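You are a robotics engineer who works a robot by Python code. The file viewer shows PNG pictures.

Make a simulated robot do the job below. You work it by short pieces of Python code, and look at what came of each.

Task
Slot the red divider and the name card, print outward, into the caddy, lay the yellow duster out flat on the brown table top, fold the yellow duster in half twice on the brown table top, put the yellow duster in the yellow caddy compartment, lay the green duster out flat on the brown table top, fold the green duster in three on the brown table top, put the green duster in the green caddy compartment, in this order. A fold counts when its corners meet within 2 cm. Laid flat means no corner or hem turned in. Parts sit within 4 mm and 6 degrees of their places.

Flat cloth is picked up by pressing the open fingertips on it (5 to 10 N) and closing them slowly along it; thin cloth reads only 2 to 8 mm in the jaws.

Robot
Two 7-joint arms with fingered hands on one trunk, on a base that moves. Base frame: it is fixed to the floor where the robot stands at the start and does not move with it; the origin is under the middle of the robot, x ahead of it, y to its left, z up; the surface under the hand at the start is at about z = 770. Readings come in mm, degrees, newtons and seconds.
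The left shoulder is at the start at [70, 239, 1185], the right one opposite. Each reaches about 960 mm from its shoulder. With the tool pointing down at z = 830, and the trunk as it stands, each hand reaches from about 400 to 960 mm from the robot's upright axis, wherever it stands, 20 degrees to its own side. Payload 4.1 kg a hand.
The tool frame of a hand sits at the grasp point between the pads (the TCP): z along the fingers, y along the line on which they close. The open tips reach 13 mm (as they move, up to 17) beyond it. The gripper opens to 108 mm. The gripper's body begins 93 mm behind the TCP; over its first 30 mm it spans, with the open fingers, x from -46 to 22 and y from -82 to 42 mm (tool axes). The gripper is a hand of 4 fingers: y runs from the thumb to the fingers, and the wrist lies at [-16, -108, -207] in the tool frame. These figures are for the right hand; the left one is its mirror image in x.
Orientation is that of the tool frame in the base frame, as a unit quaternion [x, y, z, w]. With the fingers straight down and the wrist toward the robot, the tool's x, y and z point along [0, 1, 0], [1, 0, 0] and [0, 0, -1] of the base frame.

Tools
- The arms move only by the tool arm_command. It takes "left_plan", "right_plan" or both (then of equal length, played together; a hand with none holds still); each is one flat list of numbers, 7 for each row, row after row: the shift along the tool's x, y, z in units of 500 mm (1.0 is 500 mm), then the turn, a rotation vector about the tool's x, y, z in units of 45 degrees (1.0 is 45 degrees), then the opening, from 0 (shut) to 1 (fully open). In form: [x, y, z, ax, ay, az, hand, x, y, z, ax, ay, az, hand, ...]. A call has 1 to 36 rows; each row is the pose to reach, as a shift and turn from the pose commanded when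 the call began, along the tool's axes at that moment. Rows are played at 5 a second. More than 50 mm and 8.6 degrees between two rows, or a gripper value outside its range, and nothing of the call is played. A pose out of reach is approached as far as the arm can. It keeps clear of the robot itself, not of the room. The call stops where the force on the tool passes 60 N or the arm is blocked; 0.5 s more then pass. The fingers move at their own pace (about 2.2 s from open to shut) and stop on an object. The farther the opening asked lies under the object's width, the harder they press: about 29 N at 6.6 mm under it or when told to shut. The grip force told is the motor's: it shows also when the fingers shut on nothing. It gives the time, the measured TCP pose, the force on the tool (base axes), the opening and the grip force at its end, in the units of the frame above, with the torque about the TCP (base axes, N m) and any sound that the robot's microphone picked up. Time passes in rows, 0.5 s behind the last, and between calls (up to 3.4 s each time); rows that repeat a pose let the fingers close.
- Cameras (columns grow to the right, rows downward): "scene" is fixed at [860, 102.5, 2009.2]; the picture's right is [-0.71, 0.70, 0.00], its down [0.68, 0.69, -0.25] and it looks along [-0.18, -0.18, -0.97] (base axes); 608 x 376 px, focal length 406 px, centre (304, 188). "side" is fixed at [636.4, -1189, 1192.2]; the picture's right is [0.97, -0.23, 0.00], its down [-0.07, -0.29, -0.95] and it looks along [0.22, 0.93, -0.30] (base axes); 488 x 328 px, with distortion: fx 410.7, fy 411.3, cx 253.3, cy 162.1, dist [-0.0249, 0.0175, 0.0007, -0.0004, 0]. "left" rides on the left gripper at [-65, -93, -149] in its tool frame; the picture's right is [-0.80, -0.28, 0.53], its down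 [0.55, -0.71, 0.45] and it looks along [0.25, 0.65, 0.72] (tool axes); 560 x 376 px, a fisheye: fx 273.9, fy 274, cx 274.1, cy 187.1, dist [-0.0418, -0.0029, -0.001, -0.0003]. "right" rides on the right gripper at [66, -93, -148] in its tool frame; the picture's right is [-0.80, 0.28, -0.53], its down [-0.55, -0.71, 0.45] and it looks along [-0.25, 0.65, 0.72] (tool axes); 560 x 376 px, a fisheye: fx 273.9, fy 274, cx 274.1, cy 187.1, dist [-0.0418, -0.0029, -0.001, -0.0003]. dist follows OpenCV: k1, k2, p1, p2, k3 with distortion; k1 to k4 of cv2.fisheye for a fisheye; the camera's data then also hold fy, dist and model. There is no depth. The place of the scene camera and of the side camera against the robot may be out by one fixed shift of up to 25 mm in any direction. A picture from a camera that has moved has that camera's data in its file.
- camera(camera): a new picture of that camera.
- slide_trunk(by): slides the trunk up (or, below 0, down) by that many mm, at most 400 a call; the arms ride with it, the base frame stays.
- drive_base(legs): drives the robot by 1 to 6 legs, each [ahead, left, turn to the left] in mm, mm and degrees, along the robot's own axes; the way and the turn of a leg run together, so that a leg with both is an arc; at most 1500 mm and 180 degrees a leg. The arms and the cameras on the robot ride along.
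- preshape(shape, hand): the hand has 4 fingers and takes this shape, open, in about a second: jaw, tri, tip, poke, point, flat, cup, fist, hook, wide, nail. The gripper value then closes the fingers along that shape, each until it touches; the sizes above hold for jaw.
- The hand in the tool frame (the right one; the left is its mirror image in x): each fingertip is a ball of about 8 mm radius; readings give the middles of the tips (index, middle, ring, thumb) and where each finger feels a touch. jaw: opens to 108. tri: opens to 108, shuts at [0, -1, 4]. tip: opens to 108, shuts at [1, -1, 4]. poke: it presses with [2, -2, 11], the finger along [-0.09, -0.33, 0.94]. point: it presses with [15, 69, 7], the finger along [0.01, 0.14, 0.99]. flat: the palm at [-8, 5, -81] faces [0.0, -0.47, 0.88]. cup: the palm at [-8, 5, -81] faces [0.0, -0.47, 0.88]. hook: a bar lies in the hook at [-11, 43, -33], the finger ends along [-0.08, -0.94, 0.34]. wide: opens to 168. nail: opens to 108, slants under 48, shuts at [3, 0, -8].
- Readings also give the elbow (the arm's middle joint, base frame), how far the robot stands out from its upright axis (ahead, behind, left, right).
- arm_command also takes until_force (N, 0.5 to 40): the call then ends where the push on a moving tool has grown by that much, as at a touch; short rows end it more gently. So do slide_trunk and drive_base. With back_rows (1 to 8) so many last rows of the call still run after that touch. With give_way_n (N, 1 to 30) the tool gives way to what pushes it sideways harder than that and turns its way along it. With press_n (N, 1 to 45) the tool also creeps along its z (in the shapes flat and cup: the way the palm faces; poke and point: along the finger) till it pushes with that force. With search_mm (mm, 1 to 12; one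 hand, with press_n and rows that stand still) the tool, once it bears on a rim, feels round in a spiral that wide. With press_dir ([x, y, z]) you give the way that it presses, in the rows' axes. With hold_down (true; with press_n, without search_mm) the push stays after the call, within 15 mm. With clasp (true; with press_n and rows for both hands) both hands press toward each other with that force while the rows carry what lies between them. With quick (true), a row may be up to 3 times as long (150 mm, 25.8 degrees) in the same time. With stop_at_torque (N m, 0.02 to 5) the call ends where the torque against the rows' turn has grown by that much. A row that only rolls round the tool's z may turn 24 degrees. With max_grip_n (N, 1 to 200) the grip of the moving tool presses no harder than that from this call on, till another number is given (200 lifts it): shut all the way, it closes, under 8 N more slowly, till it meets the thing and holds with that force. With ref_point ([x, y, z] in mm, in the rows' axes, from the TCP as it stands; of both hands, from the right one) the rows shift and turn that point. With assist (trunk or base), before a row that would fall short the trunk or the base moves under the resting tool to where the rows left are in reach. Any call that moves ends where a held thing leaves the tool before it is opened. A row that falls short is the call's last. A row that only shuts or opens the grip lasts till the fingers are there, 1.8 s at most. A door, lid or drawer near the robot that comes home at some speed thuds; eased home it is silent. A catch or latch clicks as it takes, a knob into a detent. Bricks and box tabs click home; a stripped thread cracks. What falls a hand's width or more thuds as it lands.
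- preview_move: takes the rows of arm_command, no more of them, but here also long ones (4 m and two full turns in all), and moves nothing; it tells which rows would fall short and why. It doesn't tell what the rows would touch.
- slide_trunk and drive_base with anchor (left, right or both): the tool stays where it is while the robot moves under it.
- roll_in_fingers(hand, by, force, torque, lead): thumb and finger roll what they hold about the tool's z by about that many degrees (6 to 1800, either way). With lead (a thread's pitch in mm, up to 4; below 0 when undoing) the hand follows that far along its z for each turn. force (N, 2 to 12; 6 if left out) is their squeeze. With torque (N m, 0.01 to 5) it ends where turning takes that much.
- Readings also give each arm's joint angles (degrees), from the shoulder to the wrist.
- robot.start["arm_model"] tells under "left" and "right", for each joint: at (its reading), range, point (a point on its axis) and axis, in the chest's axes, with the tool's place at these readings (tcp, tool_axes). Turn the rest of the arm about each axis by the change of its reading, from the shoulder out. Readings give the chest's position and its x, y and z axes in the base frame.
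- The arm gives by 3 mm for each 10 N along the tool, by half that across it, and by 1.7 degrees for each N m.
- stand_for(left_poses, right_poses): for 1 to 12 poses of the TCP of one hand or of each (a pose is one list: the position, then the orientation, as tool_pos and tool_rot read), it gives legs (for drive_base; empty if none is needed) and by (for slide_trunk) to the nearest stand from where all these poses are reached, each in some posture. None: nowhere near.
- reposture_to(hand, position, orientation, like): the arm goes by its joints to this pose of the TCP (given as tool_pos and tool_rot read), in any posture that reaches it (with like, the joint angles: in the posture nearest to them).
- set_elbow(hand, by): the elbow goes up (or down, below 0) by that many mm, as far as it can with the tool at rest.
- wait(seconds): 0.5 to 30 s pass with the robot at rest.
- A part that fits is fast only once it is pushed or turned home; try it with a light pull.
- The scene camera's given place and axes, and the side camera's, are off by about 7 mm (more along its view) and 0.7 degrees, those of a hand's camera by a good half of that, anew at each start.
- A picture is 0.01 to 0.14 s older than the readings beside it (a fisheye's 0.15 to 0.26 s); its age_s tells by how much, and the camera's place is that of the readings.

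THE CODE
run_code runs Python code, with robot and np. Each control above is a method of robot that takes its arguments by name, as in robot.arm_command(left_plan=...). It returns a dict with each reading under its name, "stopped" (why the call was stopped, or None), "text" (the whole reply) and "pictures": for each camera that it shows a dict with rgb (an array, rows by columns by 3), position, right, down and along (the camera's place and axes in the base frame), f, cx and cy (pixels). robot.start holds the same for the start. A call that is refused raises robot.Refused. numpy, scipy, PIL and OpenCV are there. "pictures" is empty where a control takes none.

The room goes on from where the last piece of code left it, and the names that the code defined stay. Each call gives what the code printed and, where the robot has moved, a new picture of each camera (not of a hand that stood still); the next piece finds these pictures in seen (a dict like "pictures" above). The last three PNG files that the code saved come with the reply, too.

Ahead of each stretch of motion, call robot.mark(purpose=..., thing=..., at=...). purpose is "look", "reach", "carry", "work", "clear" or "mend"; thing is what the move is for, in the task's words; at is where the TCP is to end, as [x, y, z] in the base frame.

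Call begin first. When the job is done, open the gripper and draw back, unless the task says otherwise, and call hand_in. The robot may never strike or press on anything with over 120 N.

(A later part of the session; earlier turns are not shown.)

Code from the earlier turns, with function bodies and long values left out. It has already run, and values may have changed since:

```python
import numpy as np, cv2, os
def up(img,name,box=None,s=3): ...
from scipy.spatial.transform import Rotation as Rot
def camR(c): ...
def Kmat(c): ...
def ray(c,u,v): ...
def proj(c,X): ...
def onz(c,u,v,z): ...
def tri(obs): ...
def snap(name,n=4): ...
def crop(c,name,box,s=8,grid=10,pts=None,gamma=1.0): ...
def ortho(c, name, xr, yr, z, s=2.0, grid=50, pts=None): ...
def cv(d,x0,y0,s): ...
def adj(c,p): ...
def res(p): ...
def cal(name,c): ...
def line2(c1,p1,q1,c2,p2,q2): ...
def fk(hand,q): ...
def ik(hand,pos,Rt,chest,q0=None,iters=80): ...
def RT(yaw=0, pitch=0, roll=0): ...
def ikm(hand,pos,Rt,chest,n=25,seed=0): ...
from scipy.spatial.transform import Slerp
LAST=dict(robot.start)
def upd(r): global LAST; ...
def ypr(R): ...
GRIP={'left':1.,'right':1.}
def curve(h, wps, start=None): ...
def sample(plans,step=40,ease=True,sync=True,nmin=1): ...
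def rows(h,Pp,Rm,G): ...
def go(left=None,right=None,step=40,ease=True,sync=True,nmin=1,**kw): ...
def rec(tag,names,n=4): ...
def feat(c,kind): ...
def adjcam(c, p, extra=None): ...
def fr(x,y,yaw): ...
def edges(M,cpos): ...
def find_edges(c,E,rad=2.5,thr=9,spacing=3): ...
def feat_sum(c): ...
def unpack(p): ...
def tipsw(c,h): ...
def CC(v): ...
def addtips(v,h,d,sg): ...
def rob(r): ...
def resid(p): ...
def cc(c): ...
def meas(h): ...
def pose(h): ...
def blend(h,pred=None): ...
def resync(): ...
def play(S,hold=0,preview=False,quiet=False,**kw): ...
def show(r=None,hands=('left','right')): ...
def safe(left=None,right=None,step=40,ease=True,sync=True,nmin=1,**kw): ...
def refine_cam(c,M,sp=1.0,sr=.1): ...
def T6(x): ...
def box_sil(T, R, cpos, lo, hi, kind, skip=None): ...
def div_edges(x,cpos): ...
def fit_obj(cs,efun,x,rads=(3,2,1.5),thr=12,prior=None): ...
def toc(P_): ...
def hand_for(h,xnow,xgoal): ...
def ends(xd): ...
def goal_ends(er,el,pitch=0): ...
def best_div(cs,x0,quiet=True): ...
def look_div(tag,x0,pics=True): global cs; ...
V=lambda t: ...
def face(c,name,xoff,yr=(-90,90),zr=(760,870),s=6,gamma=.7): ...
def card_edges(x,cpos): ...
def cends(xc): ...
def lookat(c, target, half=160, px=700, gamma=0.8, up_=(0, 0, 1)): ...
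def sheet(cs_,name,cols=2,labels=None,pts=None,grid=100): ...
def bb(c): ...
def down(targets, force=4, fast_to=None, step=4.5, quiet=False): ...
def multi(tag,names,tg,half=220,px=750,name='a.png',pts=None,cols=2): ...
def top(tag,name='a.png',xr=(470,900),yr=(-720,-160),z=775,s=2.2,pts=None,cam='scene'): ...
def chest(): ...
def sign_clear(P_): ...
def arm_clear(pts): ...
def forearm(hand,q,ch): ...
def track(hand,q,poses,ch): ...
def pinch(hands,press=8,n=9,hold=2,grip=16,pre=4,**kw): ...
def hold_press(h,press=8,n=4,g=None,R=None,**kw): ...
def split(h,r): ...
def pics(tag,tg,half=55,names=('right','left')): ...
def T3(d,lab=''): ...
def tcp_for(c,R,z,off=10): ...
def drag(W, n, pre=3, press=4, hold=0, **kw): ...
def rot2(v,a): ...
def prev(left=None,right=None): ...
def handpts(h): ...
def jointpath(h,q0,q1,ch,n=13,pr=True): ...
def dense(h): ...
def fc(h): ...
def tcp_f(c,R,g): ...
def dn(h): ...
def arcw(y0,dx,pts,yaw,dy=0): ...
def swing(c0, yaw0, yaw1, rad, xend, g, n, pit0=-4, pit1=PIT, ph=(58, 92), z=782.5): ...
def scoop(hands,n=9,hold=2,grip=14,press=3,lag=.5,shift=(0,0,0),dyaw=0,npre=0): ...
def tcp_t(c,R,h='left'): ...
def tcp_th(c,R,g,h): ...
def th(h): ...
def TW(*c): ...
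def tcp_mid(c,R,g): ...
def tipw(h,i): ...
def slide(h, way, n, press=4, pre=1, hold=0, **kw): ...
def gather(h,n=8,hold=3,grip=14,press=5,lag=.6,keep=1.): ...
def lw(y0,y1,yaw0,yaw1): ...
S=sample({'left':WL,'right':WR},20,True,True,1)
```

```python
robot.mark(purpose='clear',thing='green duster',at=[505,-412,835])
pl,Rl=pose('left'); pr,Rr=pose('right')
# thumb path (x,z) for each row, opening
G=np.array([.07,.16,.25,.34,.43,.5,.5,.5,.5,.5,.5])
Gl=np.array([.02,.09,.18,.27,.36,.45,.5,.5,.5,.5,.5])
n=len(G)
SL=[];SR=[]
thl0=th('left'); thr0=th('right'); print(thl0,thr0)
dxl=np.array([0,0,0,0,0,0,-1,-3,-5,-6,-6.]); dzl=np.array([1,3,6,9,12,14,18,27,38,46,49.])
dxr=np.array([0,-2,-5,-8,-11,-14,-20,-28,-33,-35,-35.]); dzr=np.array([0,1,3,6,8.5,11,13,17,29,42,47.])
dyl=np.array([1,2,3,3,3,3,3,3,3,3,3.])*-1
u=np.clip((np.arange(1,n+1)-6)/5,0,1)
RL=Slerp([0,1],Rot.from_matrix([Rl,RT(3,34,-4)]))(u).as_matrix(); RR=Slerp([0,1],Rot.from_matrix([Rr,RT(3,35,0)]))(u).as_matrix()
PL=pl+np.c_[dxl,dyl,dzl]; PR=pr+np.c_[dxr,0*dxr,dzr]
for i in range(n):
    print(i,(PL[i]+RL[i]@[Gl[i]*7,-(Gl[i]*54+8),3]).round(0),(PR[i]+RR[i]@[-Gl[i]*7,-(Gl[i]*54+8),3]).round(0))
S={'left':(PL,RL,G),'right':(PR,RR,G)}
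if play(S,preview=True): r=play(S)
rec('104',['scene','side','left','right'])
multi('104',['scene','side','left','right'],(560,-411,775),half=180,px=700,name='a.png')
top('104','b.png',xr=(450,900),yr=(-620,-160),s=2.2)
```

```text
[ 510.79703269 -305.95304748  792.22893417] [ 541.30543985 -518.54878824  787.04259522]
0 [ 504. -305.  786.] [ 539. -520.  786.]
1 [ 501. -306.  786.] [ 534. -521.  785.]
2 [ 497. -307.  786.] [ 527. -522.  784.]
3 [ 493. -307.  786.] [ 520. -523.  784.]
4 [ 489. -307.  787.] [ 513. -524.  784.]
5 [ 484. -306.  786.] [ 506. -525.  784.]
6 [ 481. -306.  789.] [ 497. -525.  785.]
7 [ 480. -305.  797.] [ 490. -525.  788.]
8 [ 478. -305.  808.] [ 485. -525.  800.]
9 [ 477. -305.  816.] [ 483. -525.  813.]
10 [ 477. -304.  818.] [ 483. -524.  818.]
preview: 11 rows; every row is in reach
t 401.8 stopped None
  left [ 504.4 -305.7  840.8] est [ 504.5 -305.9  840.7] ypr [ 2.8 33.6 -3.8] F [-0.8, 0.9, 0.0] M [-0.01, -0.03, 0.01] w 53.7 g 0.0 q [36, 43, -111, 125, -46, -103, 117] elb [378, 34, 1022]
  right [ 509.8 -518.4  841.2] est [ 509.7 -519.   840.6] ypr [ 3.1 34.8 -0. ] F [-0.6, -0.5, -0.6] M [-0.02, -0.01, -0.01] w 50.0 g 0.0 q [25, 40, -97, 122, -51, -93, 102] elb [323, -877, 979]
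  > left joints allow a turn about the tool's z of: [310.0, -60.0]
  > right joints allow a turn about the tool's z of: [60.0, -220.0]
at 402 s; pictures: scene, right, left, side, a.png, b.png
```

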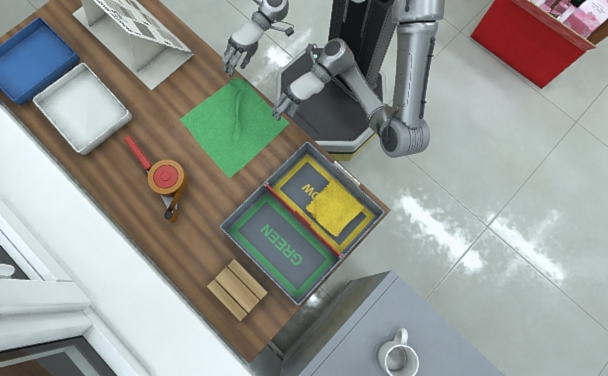

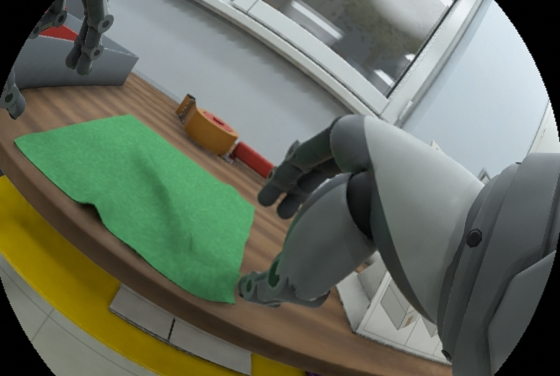

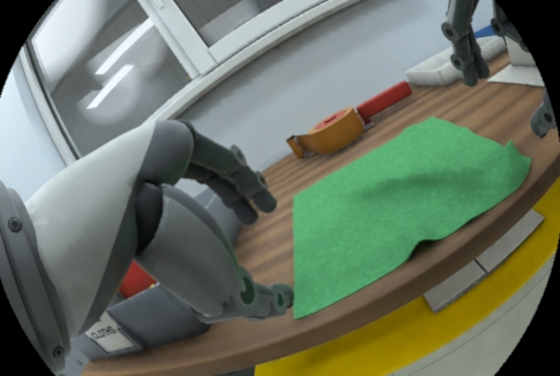

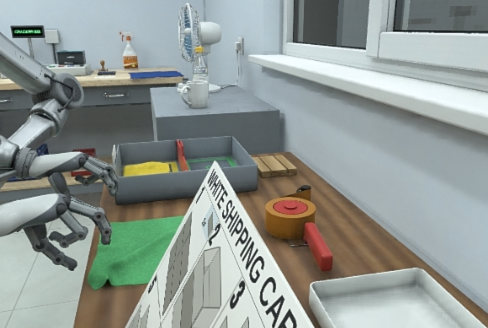

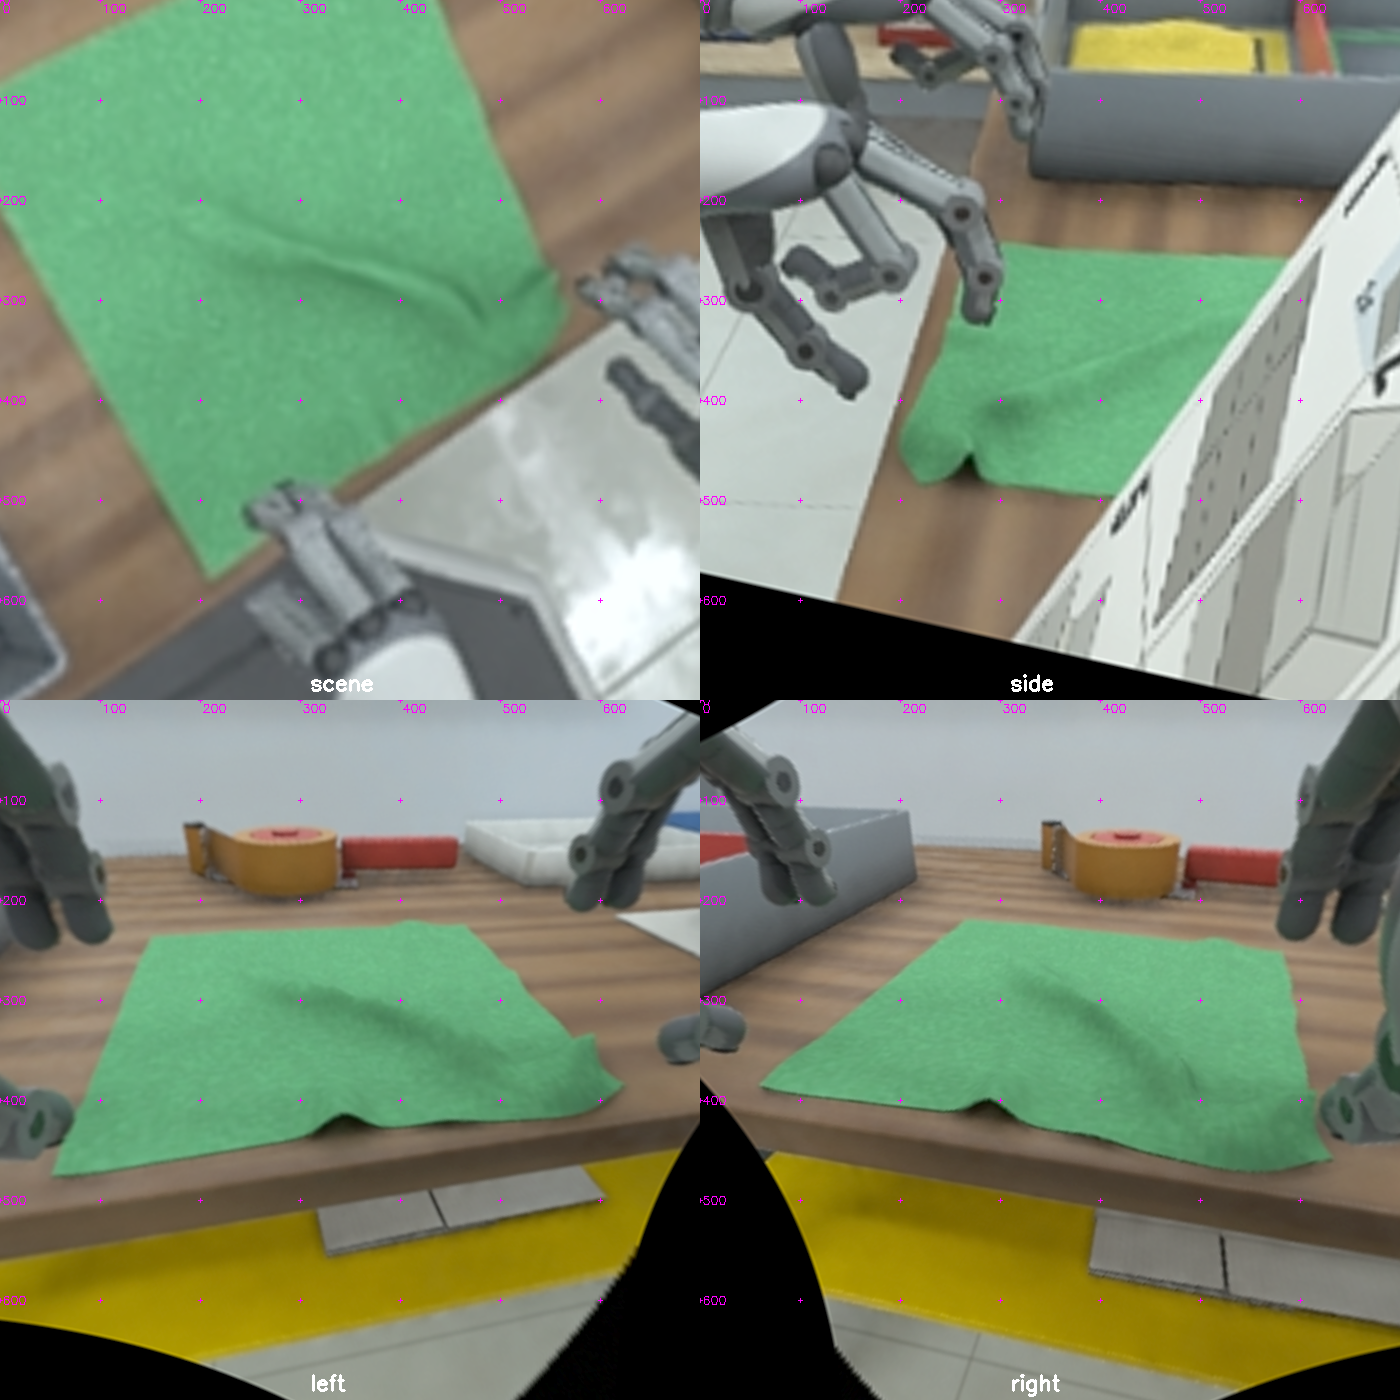

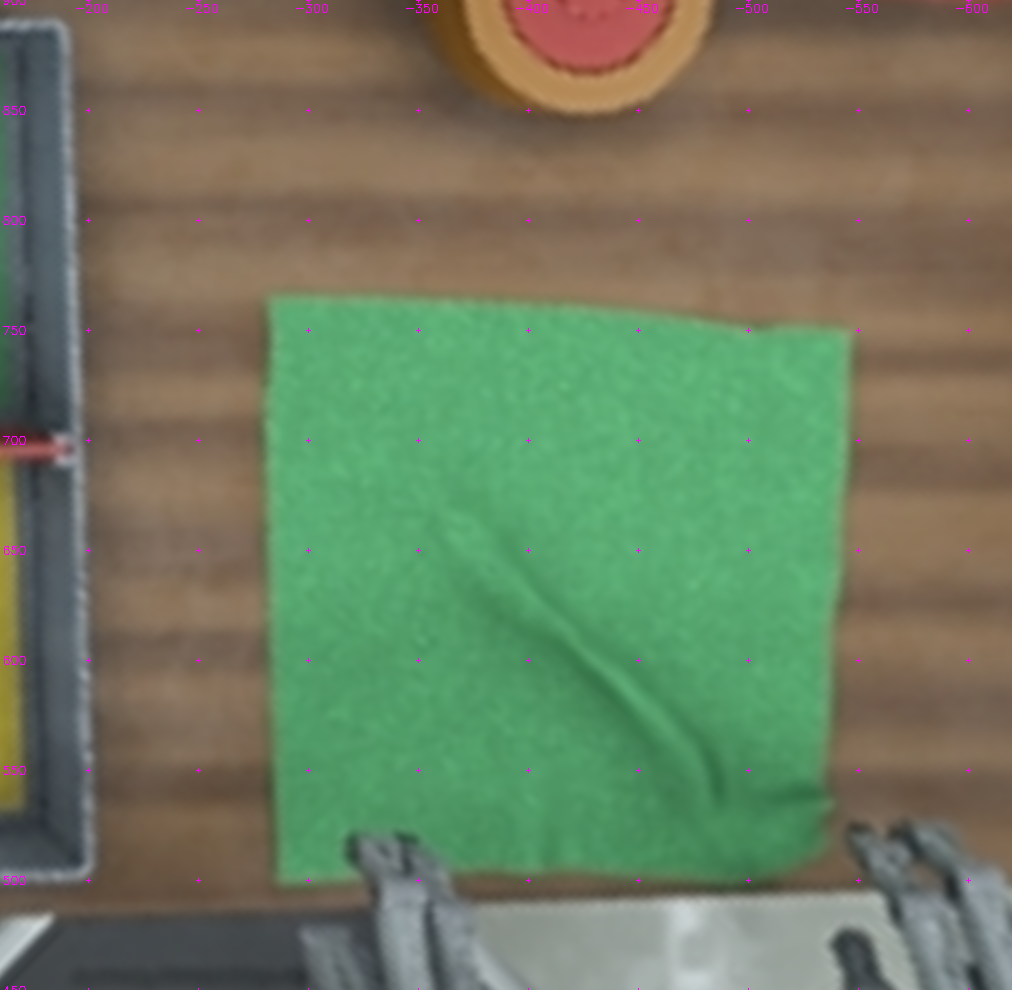

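```python
multi('104',['scene','side','left','right'],(520,-510,775),half=60,px=700,name='a.png')
a=top('104',None,xr=(460,800),yr=(-600,-240),s=2.,z=773,cam='left')
b=top('104',None,xr=(460,800),yr=(-600,-240),s=2.,z=773,cam='right')
top('104','b.png',xr=(460,800),yr=(-600,-240),s=2.5,z=773,cam='left')
top('104','c.png',xr=(460,800),yr=(-600,-240),s=2.5,z=773,cam='right')
```

```text
at 402 s; pictures: a.png, b.png, c.png
```

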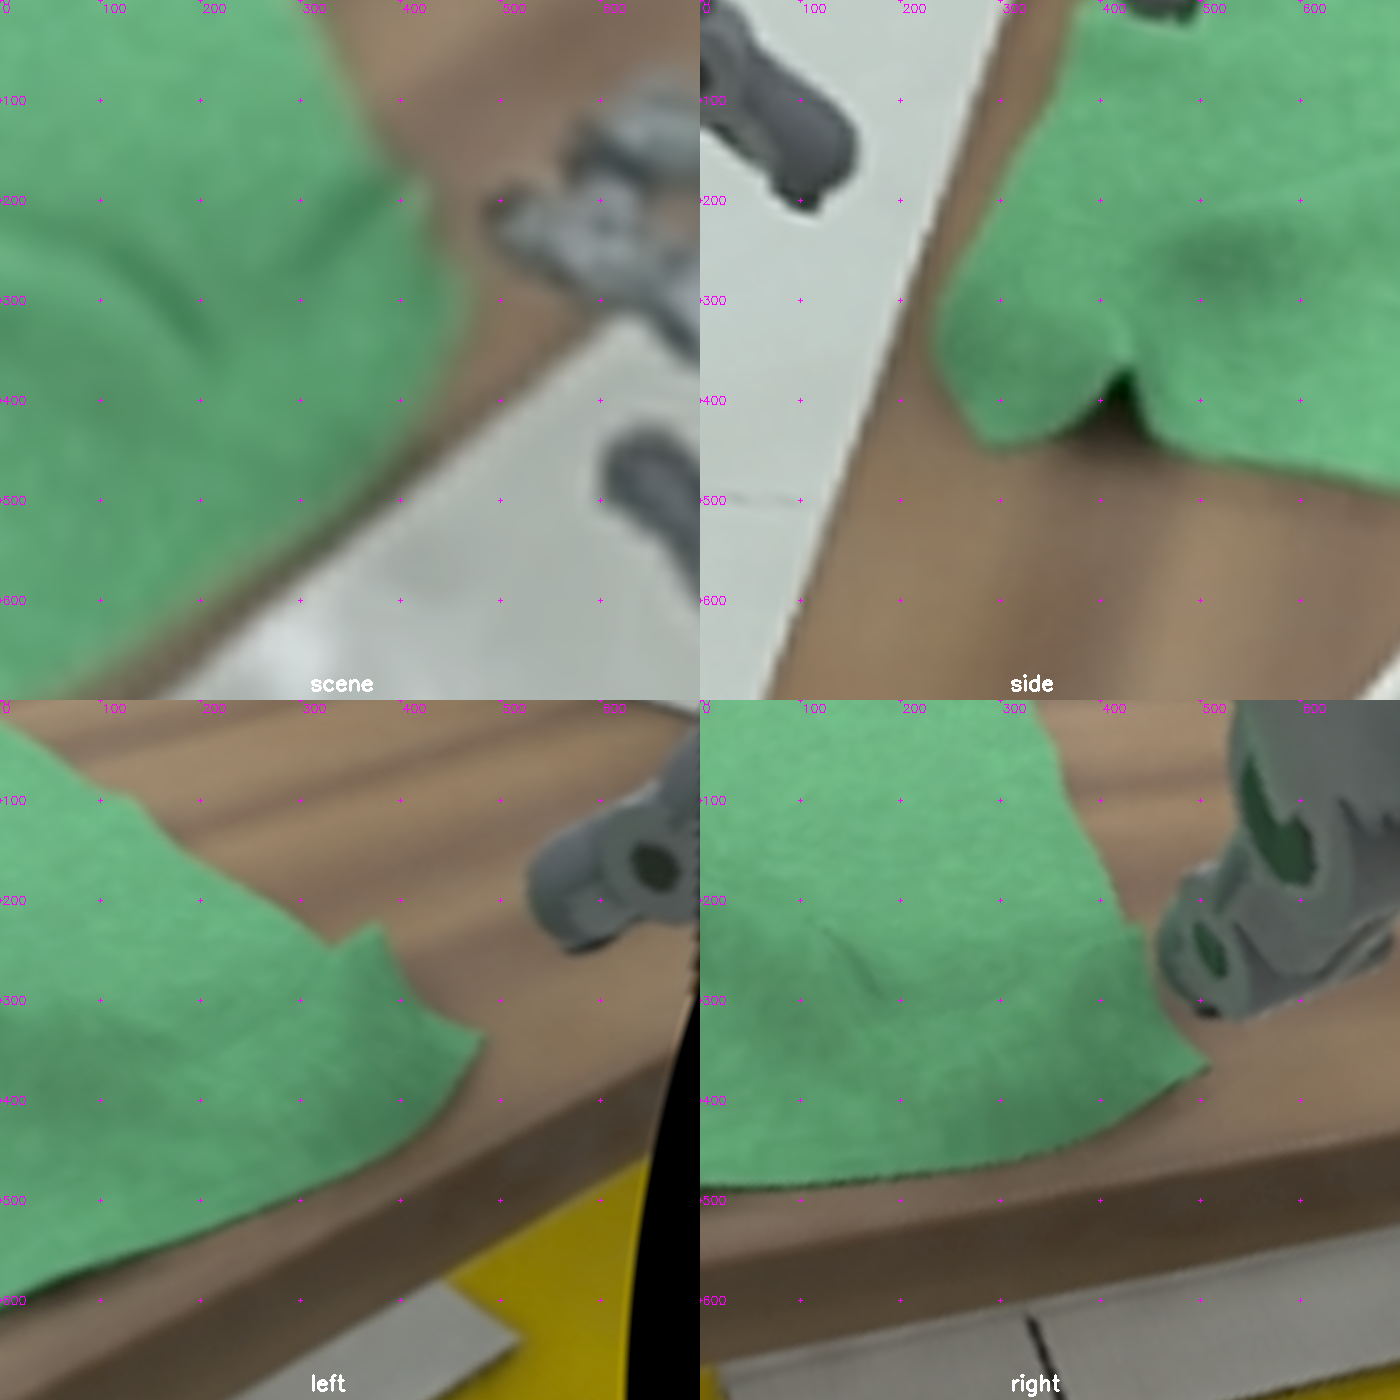

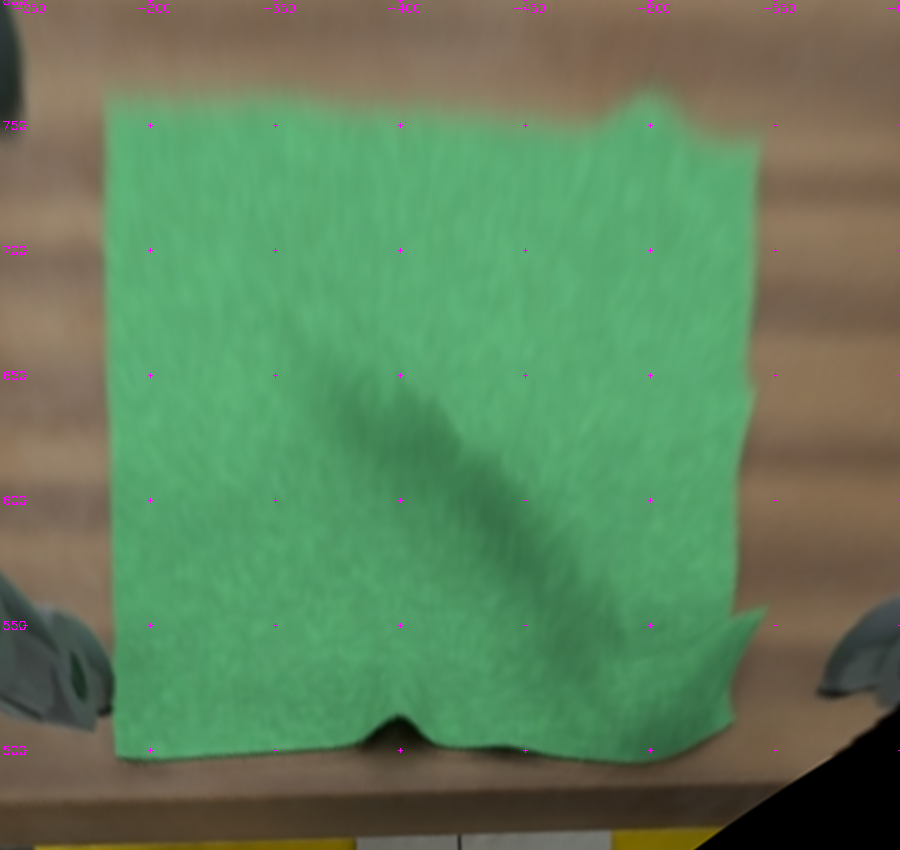

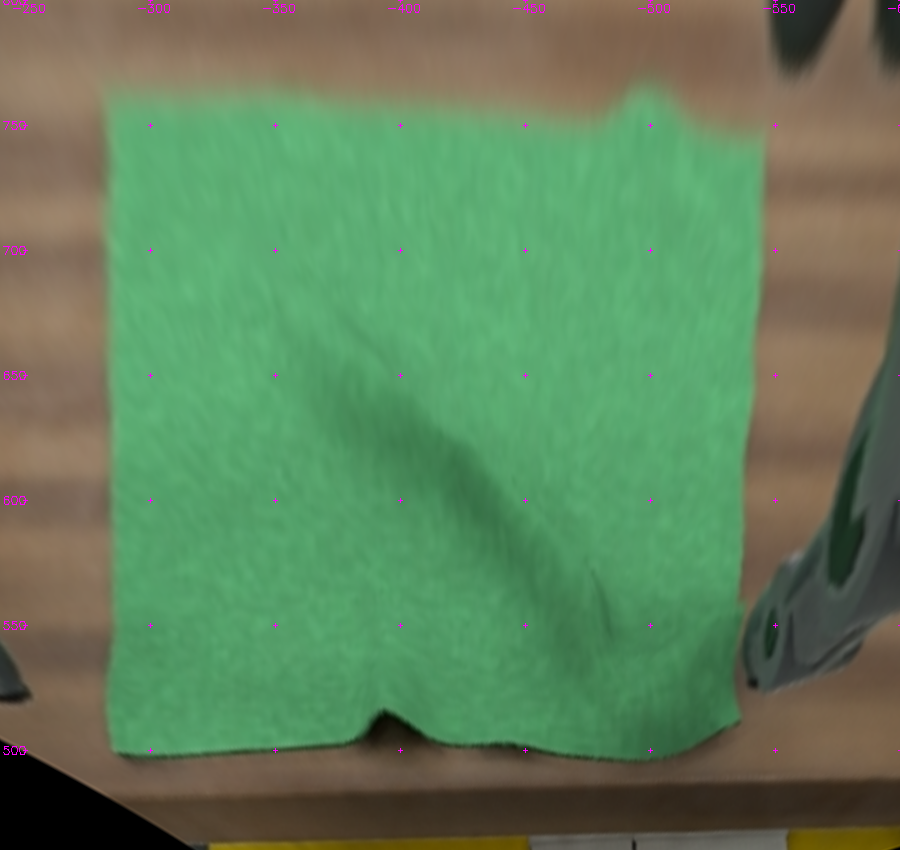

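```python
Rf=RT(-12,-7); g=.5
p1=tcp_f((727,-522,797),Rf,g); p2=tcp_f((727,-522,772),Rf,g)
track('right',np.array(LAST['right_joint angles']),[(p1.round(),Rf),((p2+[33,-24,8]).round(),Rf)],chest())
robot.mark(purpose='reach',thing='green duster',at=tcp_f((727,-522,780),Rf,g).round().tolist())
r=safe(right=[((600,-519,848),RT(-4,14),g),((p1[0]-12,p1[1]+2,825),RT(-11,-4),g),(p1,Rf,g)],step=34,quiet=True)
r=down({'right':(p2,Rf,g)},force=2.5)
print(fc('right'),th('right'))
```

```text
[ 693. -515.  805.] [43, 32, -70, 103, 21, -85, 89] err 0 elb [ 446. -812. 1032.] sign 155
   [ 726. -539.  788.] [44, 33, -69, 96, 23, -79, 86] err 0 elb [ 448. -816. 1038.] sign 130
preview: 9 rows; every row is in reach
t 405.8 stopped stopped in row 6 (right hand): the force on the tool changed by as much as was asked; the commanded pose now lies on the row's line, as far along as the tool got
  right [ 694.1 -513.3  788.2] est [ 694.1 -513.3  788.2] ypr [-12.1  -6.8  -0.1] F [-0.4, -1.0, 1.5] M [0.01, -0.05, -0.02] w 53.0 g 0.1 q [41, 31, -69, 102, 18, -85, 88] elb [434, -809, 1018]
  > right joints allow a turn about the tool's z of: [50.0, -80.0]
  > stopped in row 6 (right hand): the force on the tool changed by as much as was asked; the commanded pose now lies on the row's line, as far along as the tool got
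[ 726.89297653 -520.25000225  780.4999572 ] [ 657.97910328 -508.91712594  789.23016273]
at 406 s; pictures: scene, right, side
```

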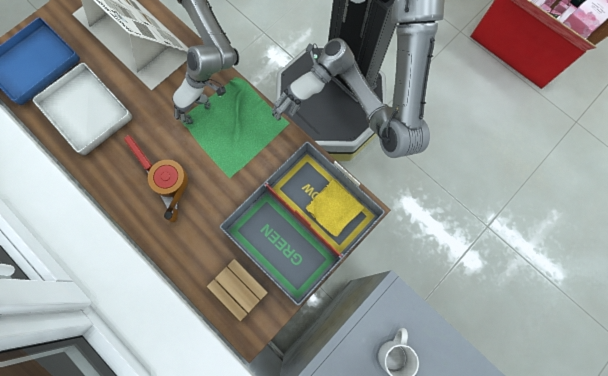

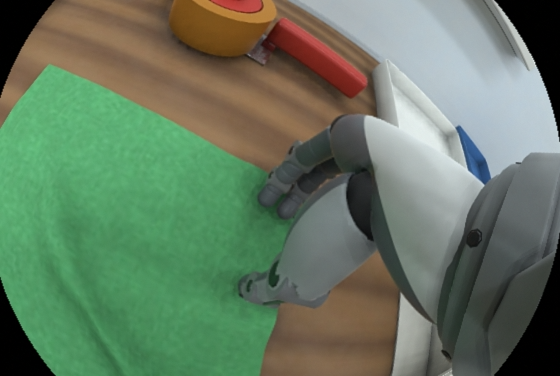

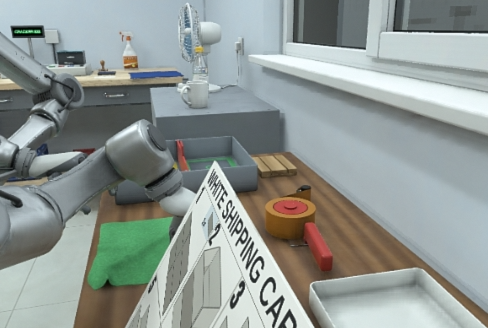

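```python
p0=pose('right')[0]
robot.mark(purpose='work',thing='green duster',at=(p0+[35,-23,0]).round().tolist())
r=drag({'right':[(p0[:2]+[35,-23],2)]},n=6,pre=2,press=3,press_dir=dn('right'))
print(fc('right'))
rec('105',['scene','side','left','right'])
multi('105',['scene','side','left','right'],(600,-430,775),half=200,px=700,name='a.png')
top('105','b.png',xr=(450,900),yr=(-620,-160),s=2.2)
```

```text
preview: 8 rows; every row is in reach
t 407.9 stopped None
  right [ 728.  -537.4  787.7] est [ 728.  -537.4  787.7] ypr [-9.7 -6.9  0.2] F [-0.6, 0.1, 1.6] M [-0.01, -0.07, -0.02] w 54.6 g 0.0 q [43, 33, -67, 97, 22, -78, 83] elb [442, -819, 1031]
  > right joints allow a turn about the tool's z of: [120.0, -150.0]
[ 761.77319105 -543.58890228  779.64136766]
at 408 s; pictures: scene, right, side, a.png, b.png
```

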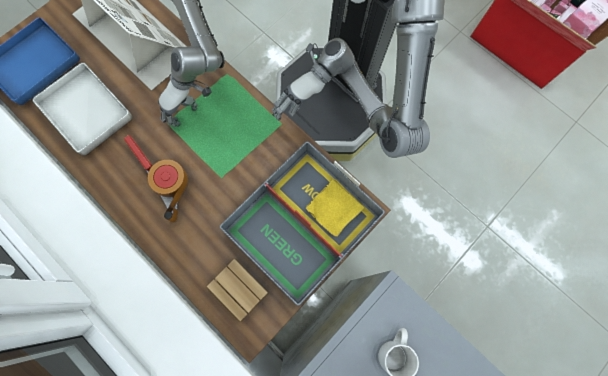

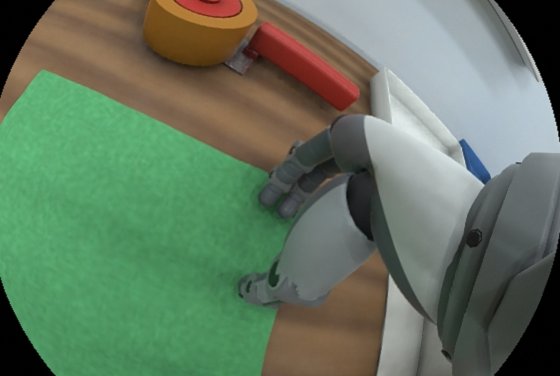

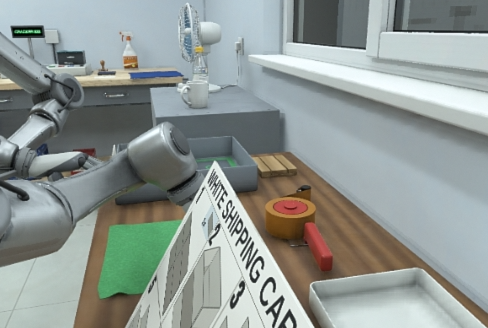

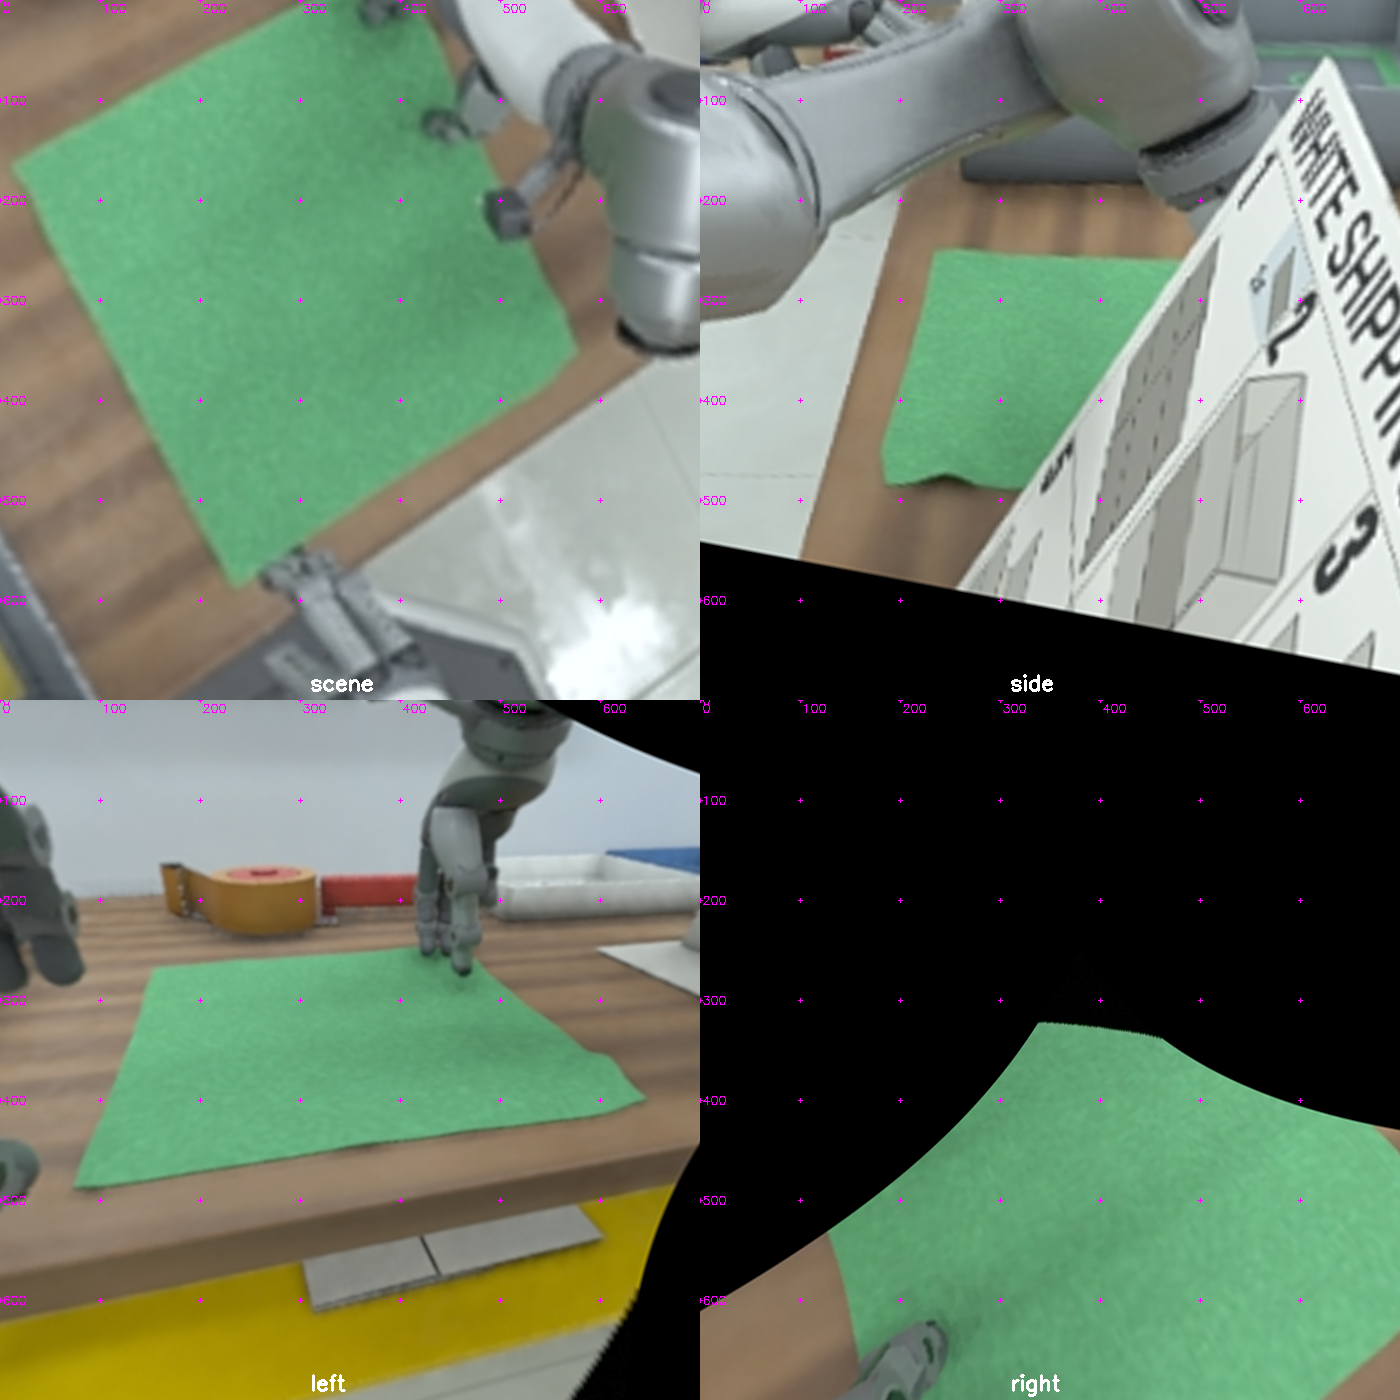

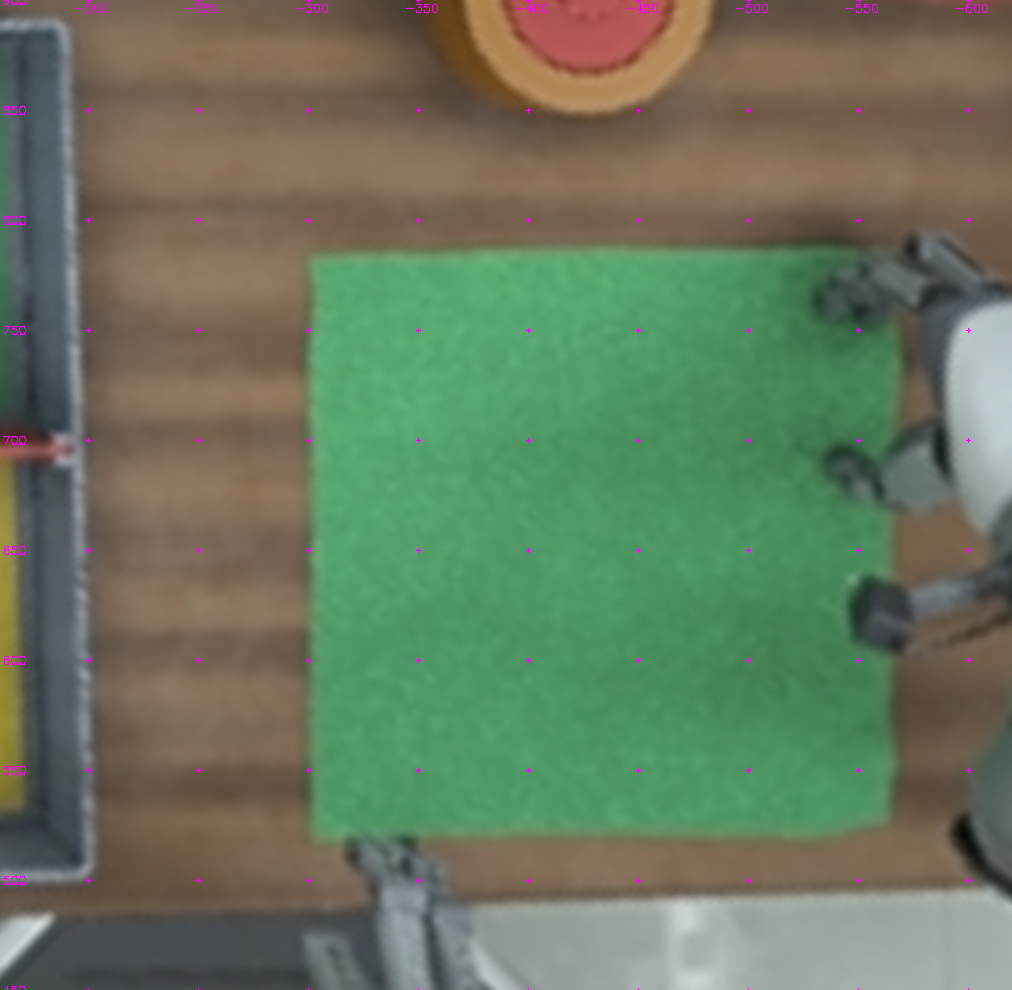

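```python
gS=.68; RS=RT(1.4,28)
cl=np.array([546,-321,806.]); cr=np.array([549,-546,806.])
pl=tcp_f(cl,RS,gS); pr=tcp_f(cr,RS,gS); print(pl,pr, tcp_f(cl,RS,gS)+RS@[0,-(gS*54+8),3])
robot.mark(purpose='reach',thing='green duster',at=((pl+pr)/2).round().tolist())
p0,R0_=pose('right'); l0,Rl0=pose('left')
r=safe(right=[(p0+[-2,0,16],R0_,.5),((660,-542,830),RT(-6,3),.55),((560,-546,826),RT(-1,18),.63),(pr+[2,0,14],RT(1,25),gS),(pr,RS,gS)],
       left=[(l0+[0,0,-.3],Rl0,.5),(l0+[0,-2,-3],RT(2.6,33,-3),.55),(l0*.5+pl*.5,RT(2,31,-2),.63),(pl+[0,1,14],RT(1.6,29),gS),(pl,RS,gS)],step=30)
print(fc('left'),th('left'),fc('right'),th('right'))
rec('106',['scene','side','left','right'])
top('106','a.png',xr=(450,820),yr=(-620,-260),s=2.5,z=772.5)
top('106','b.png',xr=(450,820),yr=(-620,-260),s=2.5,z=772.5,cam='left')
top('106','c.png',xr=(450,820),yr=(-620,-260),s=2.5,z=772.5,cam='right')
```

```text
[ 504.64904476 -322.01059558  788.53702208] [ 507.64904476 -547.01059558  788.53702208] [ 466.58340947 -322.94089967  764.89341102]
preview: 10 rows; every row is in reach
t 410.4 stopped None
  left [ 504.8 -322.8  788.2] est [ 504.7 -322.2  788.4] ypr [ 1.3 28.   0. ] F [0.0, -0.9, -0.4] M [0.0, 0.01, 0.03] w 72.2 g 0.0 q [32, 39, -106, 118, -40, -98, 114] elb [362, 13, 994]
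  right [ 506.6 -546.2  789.5] est [ 507.3 -546.8  788.8] ypr [ 1.5 27.9 -0.5] F [0.2, -0.3, 0.3] M [-0.02, -0.02, -0.01] w 71.4 g 0.0 q [18, 42, -90, 119, -48, -85, 102] elb [283, -894, 974]
  > left joints allow a turn about the tool's z of: [130.0, -60.0]
  > right joints allow a turn about the tool's z of: [60.0, -140.0]
[ 544.95227425 -321.77715221  805.59252886] [ 467.1378575  -317.95116258  765.13154952] [ 548.08544989 -546.10224921  806.10766562] [ 469.50552228 -553.12490068  766.52493778]
at 410 s; pictures: scene, right, left, side, a.png, b.png, c.png
```

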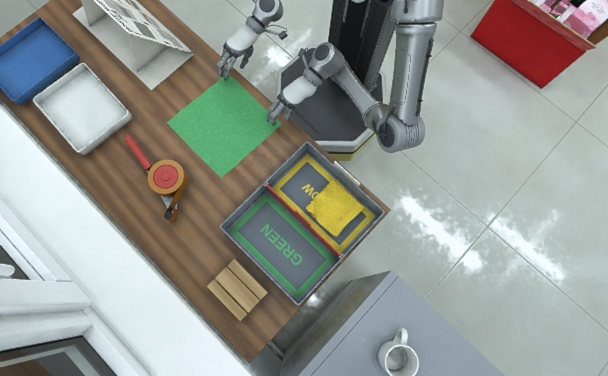

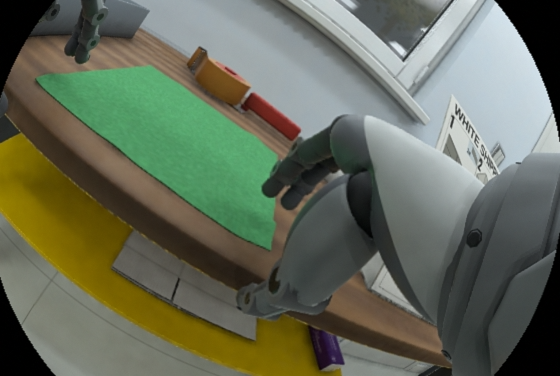

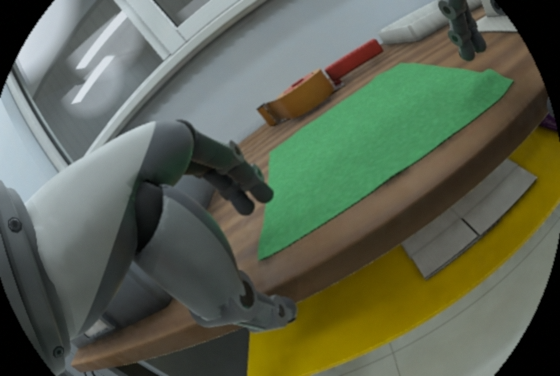

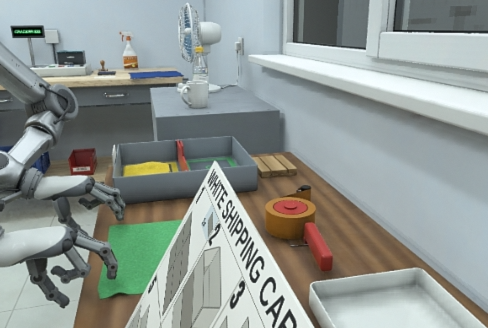

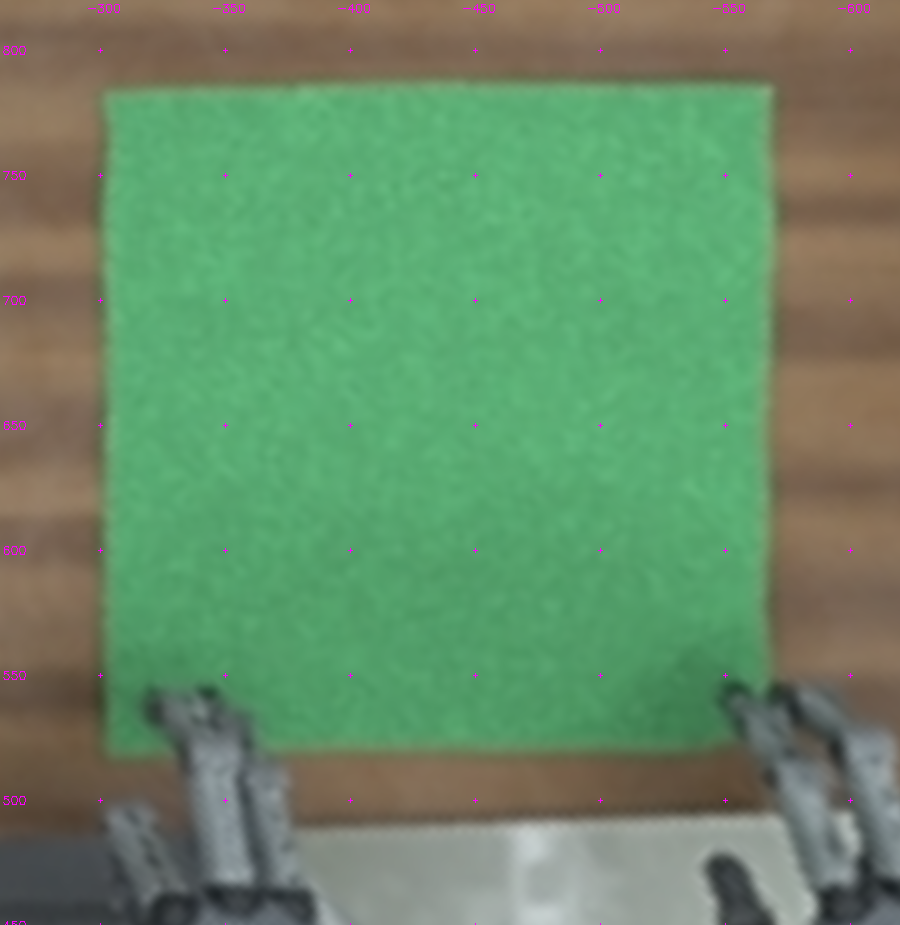

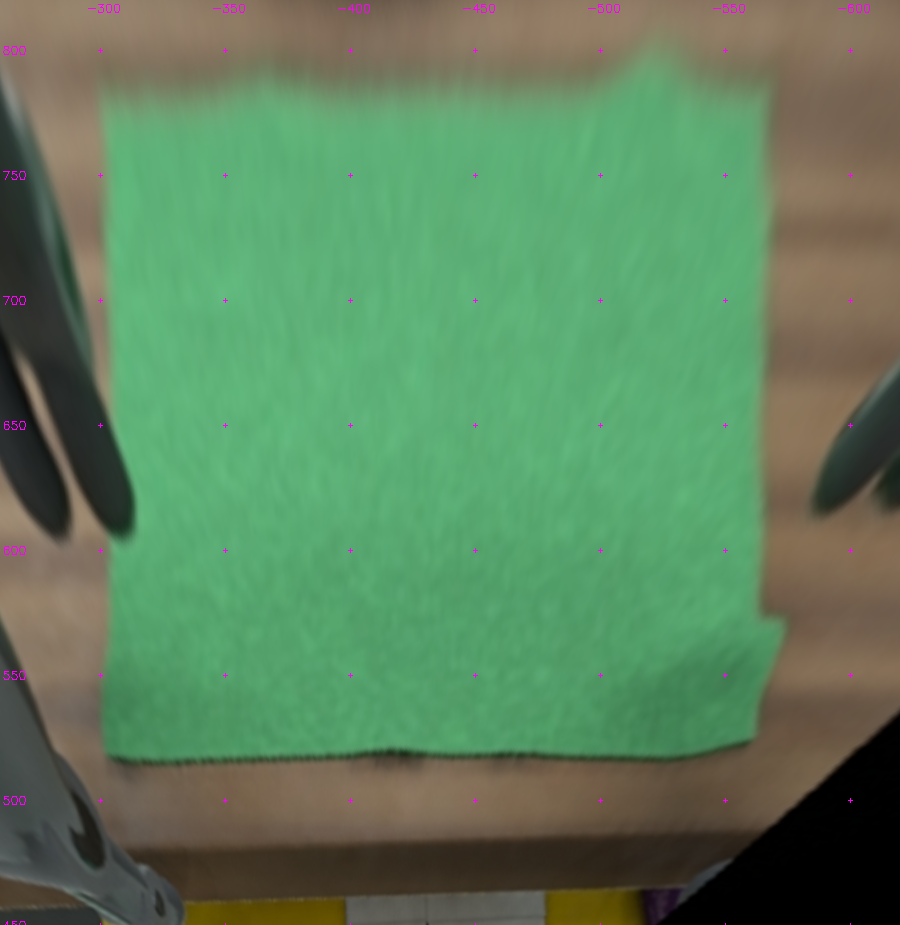

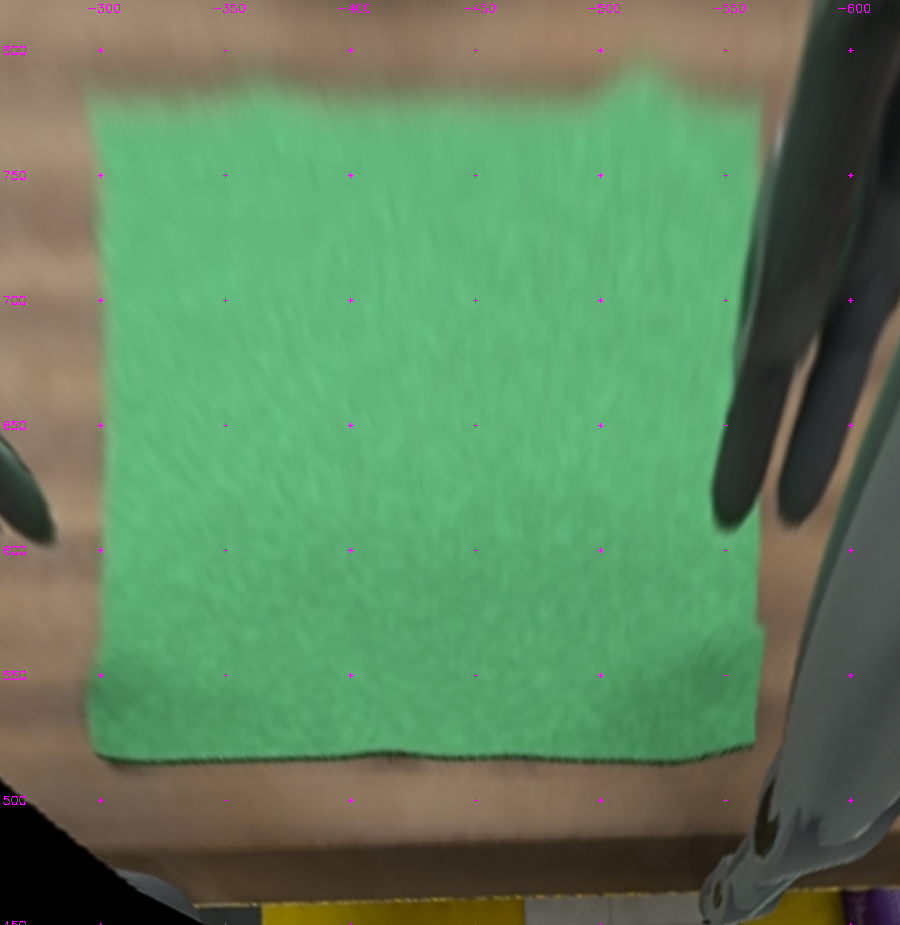

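```python
upd(robot.wait(seconds=1.0))
robot.mark(purpose='reach',thing='green duster',at=[504,-433,762])
r=down({'left':(tcp_f((544.5,-320.5,774),RS,gS),RS,gS),'right':(tcp_f((547,-544,774),RS,gS),RS,gS)},force=2.5,quiet=True)
print(r['stopped'],fc('left'),fc('right'))
def slide2(T,n,press=3,pre=2,lag=.5,hold=0,**kw):
    # T: {hand:(finger centre xy, yaw, pitch, opening)}
    S={}
    for h,(xy,yw,pt,g1) in T.items():
        p0,Rs=pose(h); g0=GRIP[h]; f=p0+Rs@np.array([0,g0*54+8,4.]); y0=ypr(Rs); off=(fc(h)-f)*[1,1,0]
        def e(k):
            s=np.clip(k/n,0,1); return .6*s+.4*s*s*(3-2*s)
        k=np.arange(1-pre,n+1+hold); s=e(k); sl=e(k-lag)
        G=g0+(g1-g0)*s; Gl=g0+(g1-g0)*sl; Gl[-1]=g1
        Rm=np.array([RT(y0[0]+(yw-y0[0])*a,y0[1]+(pt-y0[1])*a,y0[2]*(1-a)) for a in s])
        tgt=np.r_[xy,f[2]]-off
        Pp=np.array([tcp_f(f+(tgt-f)*a,R_,g_) for a,R_,g_ in zip(s,Rm,Gl)])
        S[h]=(Pp,Rm,G)
    h0=list(T)[0]
    if play(S,preview=True):
        r=play(S,press_n=press,press_dir=dn(h0),**kw)
        for h in T: print(h,'fingers',fc(h).round(1),'thumb',th(h).round(1))
        return r
robot.mark(purpose='work',thing='green duster',at=[461,-433,753])
r=slide2({'left':((488.3,-319.5),1.4,38,.56),'right':((493.3,-545.5),1.4,38,.56)},n=8)
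rec('107',['scene','side','left','right'])
top('107','a.png',xr=(430,800),yr=(-620,-260),s=2.5,z=772.5)
multi('107',['left','right'],(485,-319,772),half=60,px=600,name='b.png')
multi('107',['left','right'],(490,-545,772),half=60,px=600,name='c.png')
```

```text
stopped in row 8 (left hand): the force on the tool changed by as much as was asked; the commanded pose now lies on the row's line, as far along as the tool got [ 546.01018215 -319.83163711  778.89225664] [ 547.62816561 -544.71790806  779.01221966]
preview: 10 rows; every row is in reach
t 416.3 stopped None
  left [ 454.3 -321.2  757.4] est [ 454.3 -321.2  757.4] ypr [ 1.3 38.1  0.1] F [1.0, 0.6, 5.8] M [0.03, -0.2, 0.0] w 61.8 g 0.0 q [24, 35, -111, 107, -56, -103, 119] elb [320, -4, 959]
  right [ 459.9 -546.7  756.3] est [ 459.9 -546.7  756.3] ypr [ 1.1 37.7  0.2] F [0.8, -0.2, 3.9] M [0.03, -0.11, 0.02] w 62.2 g 0.1 q [12, 40, -94, 108, -66, -86, 112] elb [241, -888, 954]
  > left joints allow a turn about the tool's z of: [300.0, -130.0]
  > right joints allow a turn about the tool's z of: [70.0, -290.0]
left fingers [ 487.8 -321.1  778.6] thumb [ 425.7 -318.   731.1]
right fingers [ 493.8 -545.3  777.1] thumb [ 432.4 -551.1  730.9]
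at 416 s; pictures: scene, right, left, side, a.png, b.png, c.png
```

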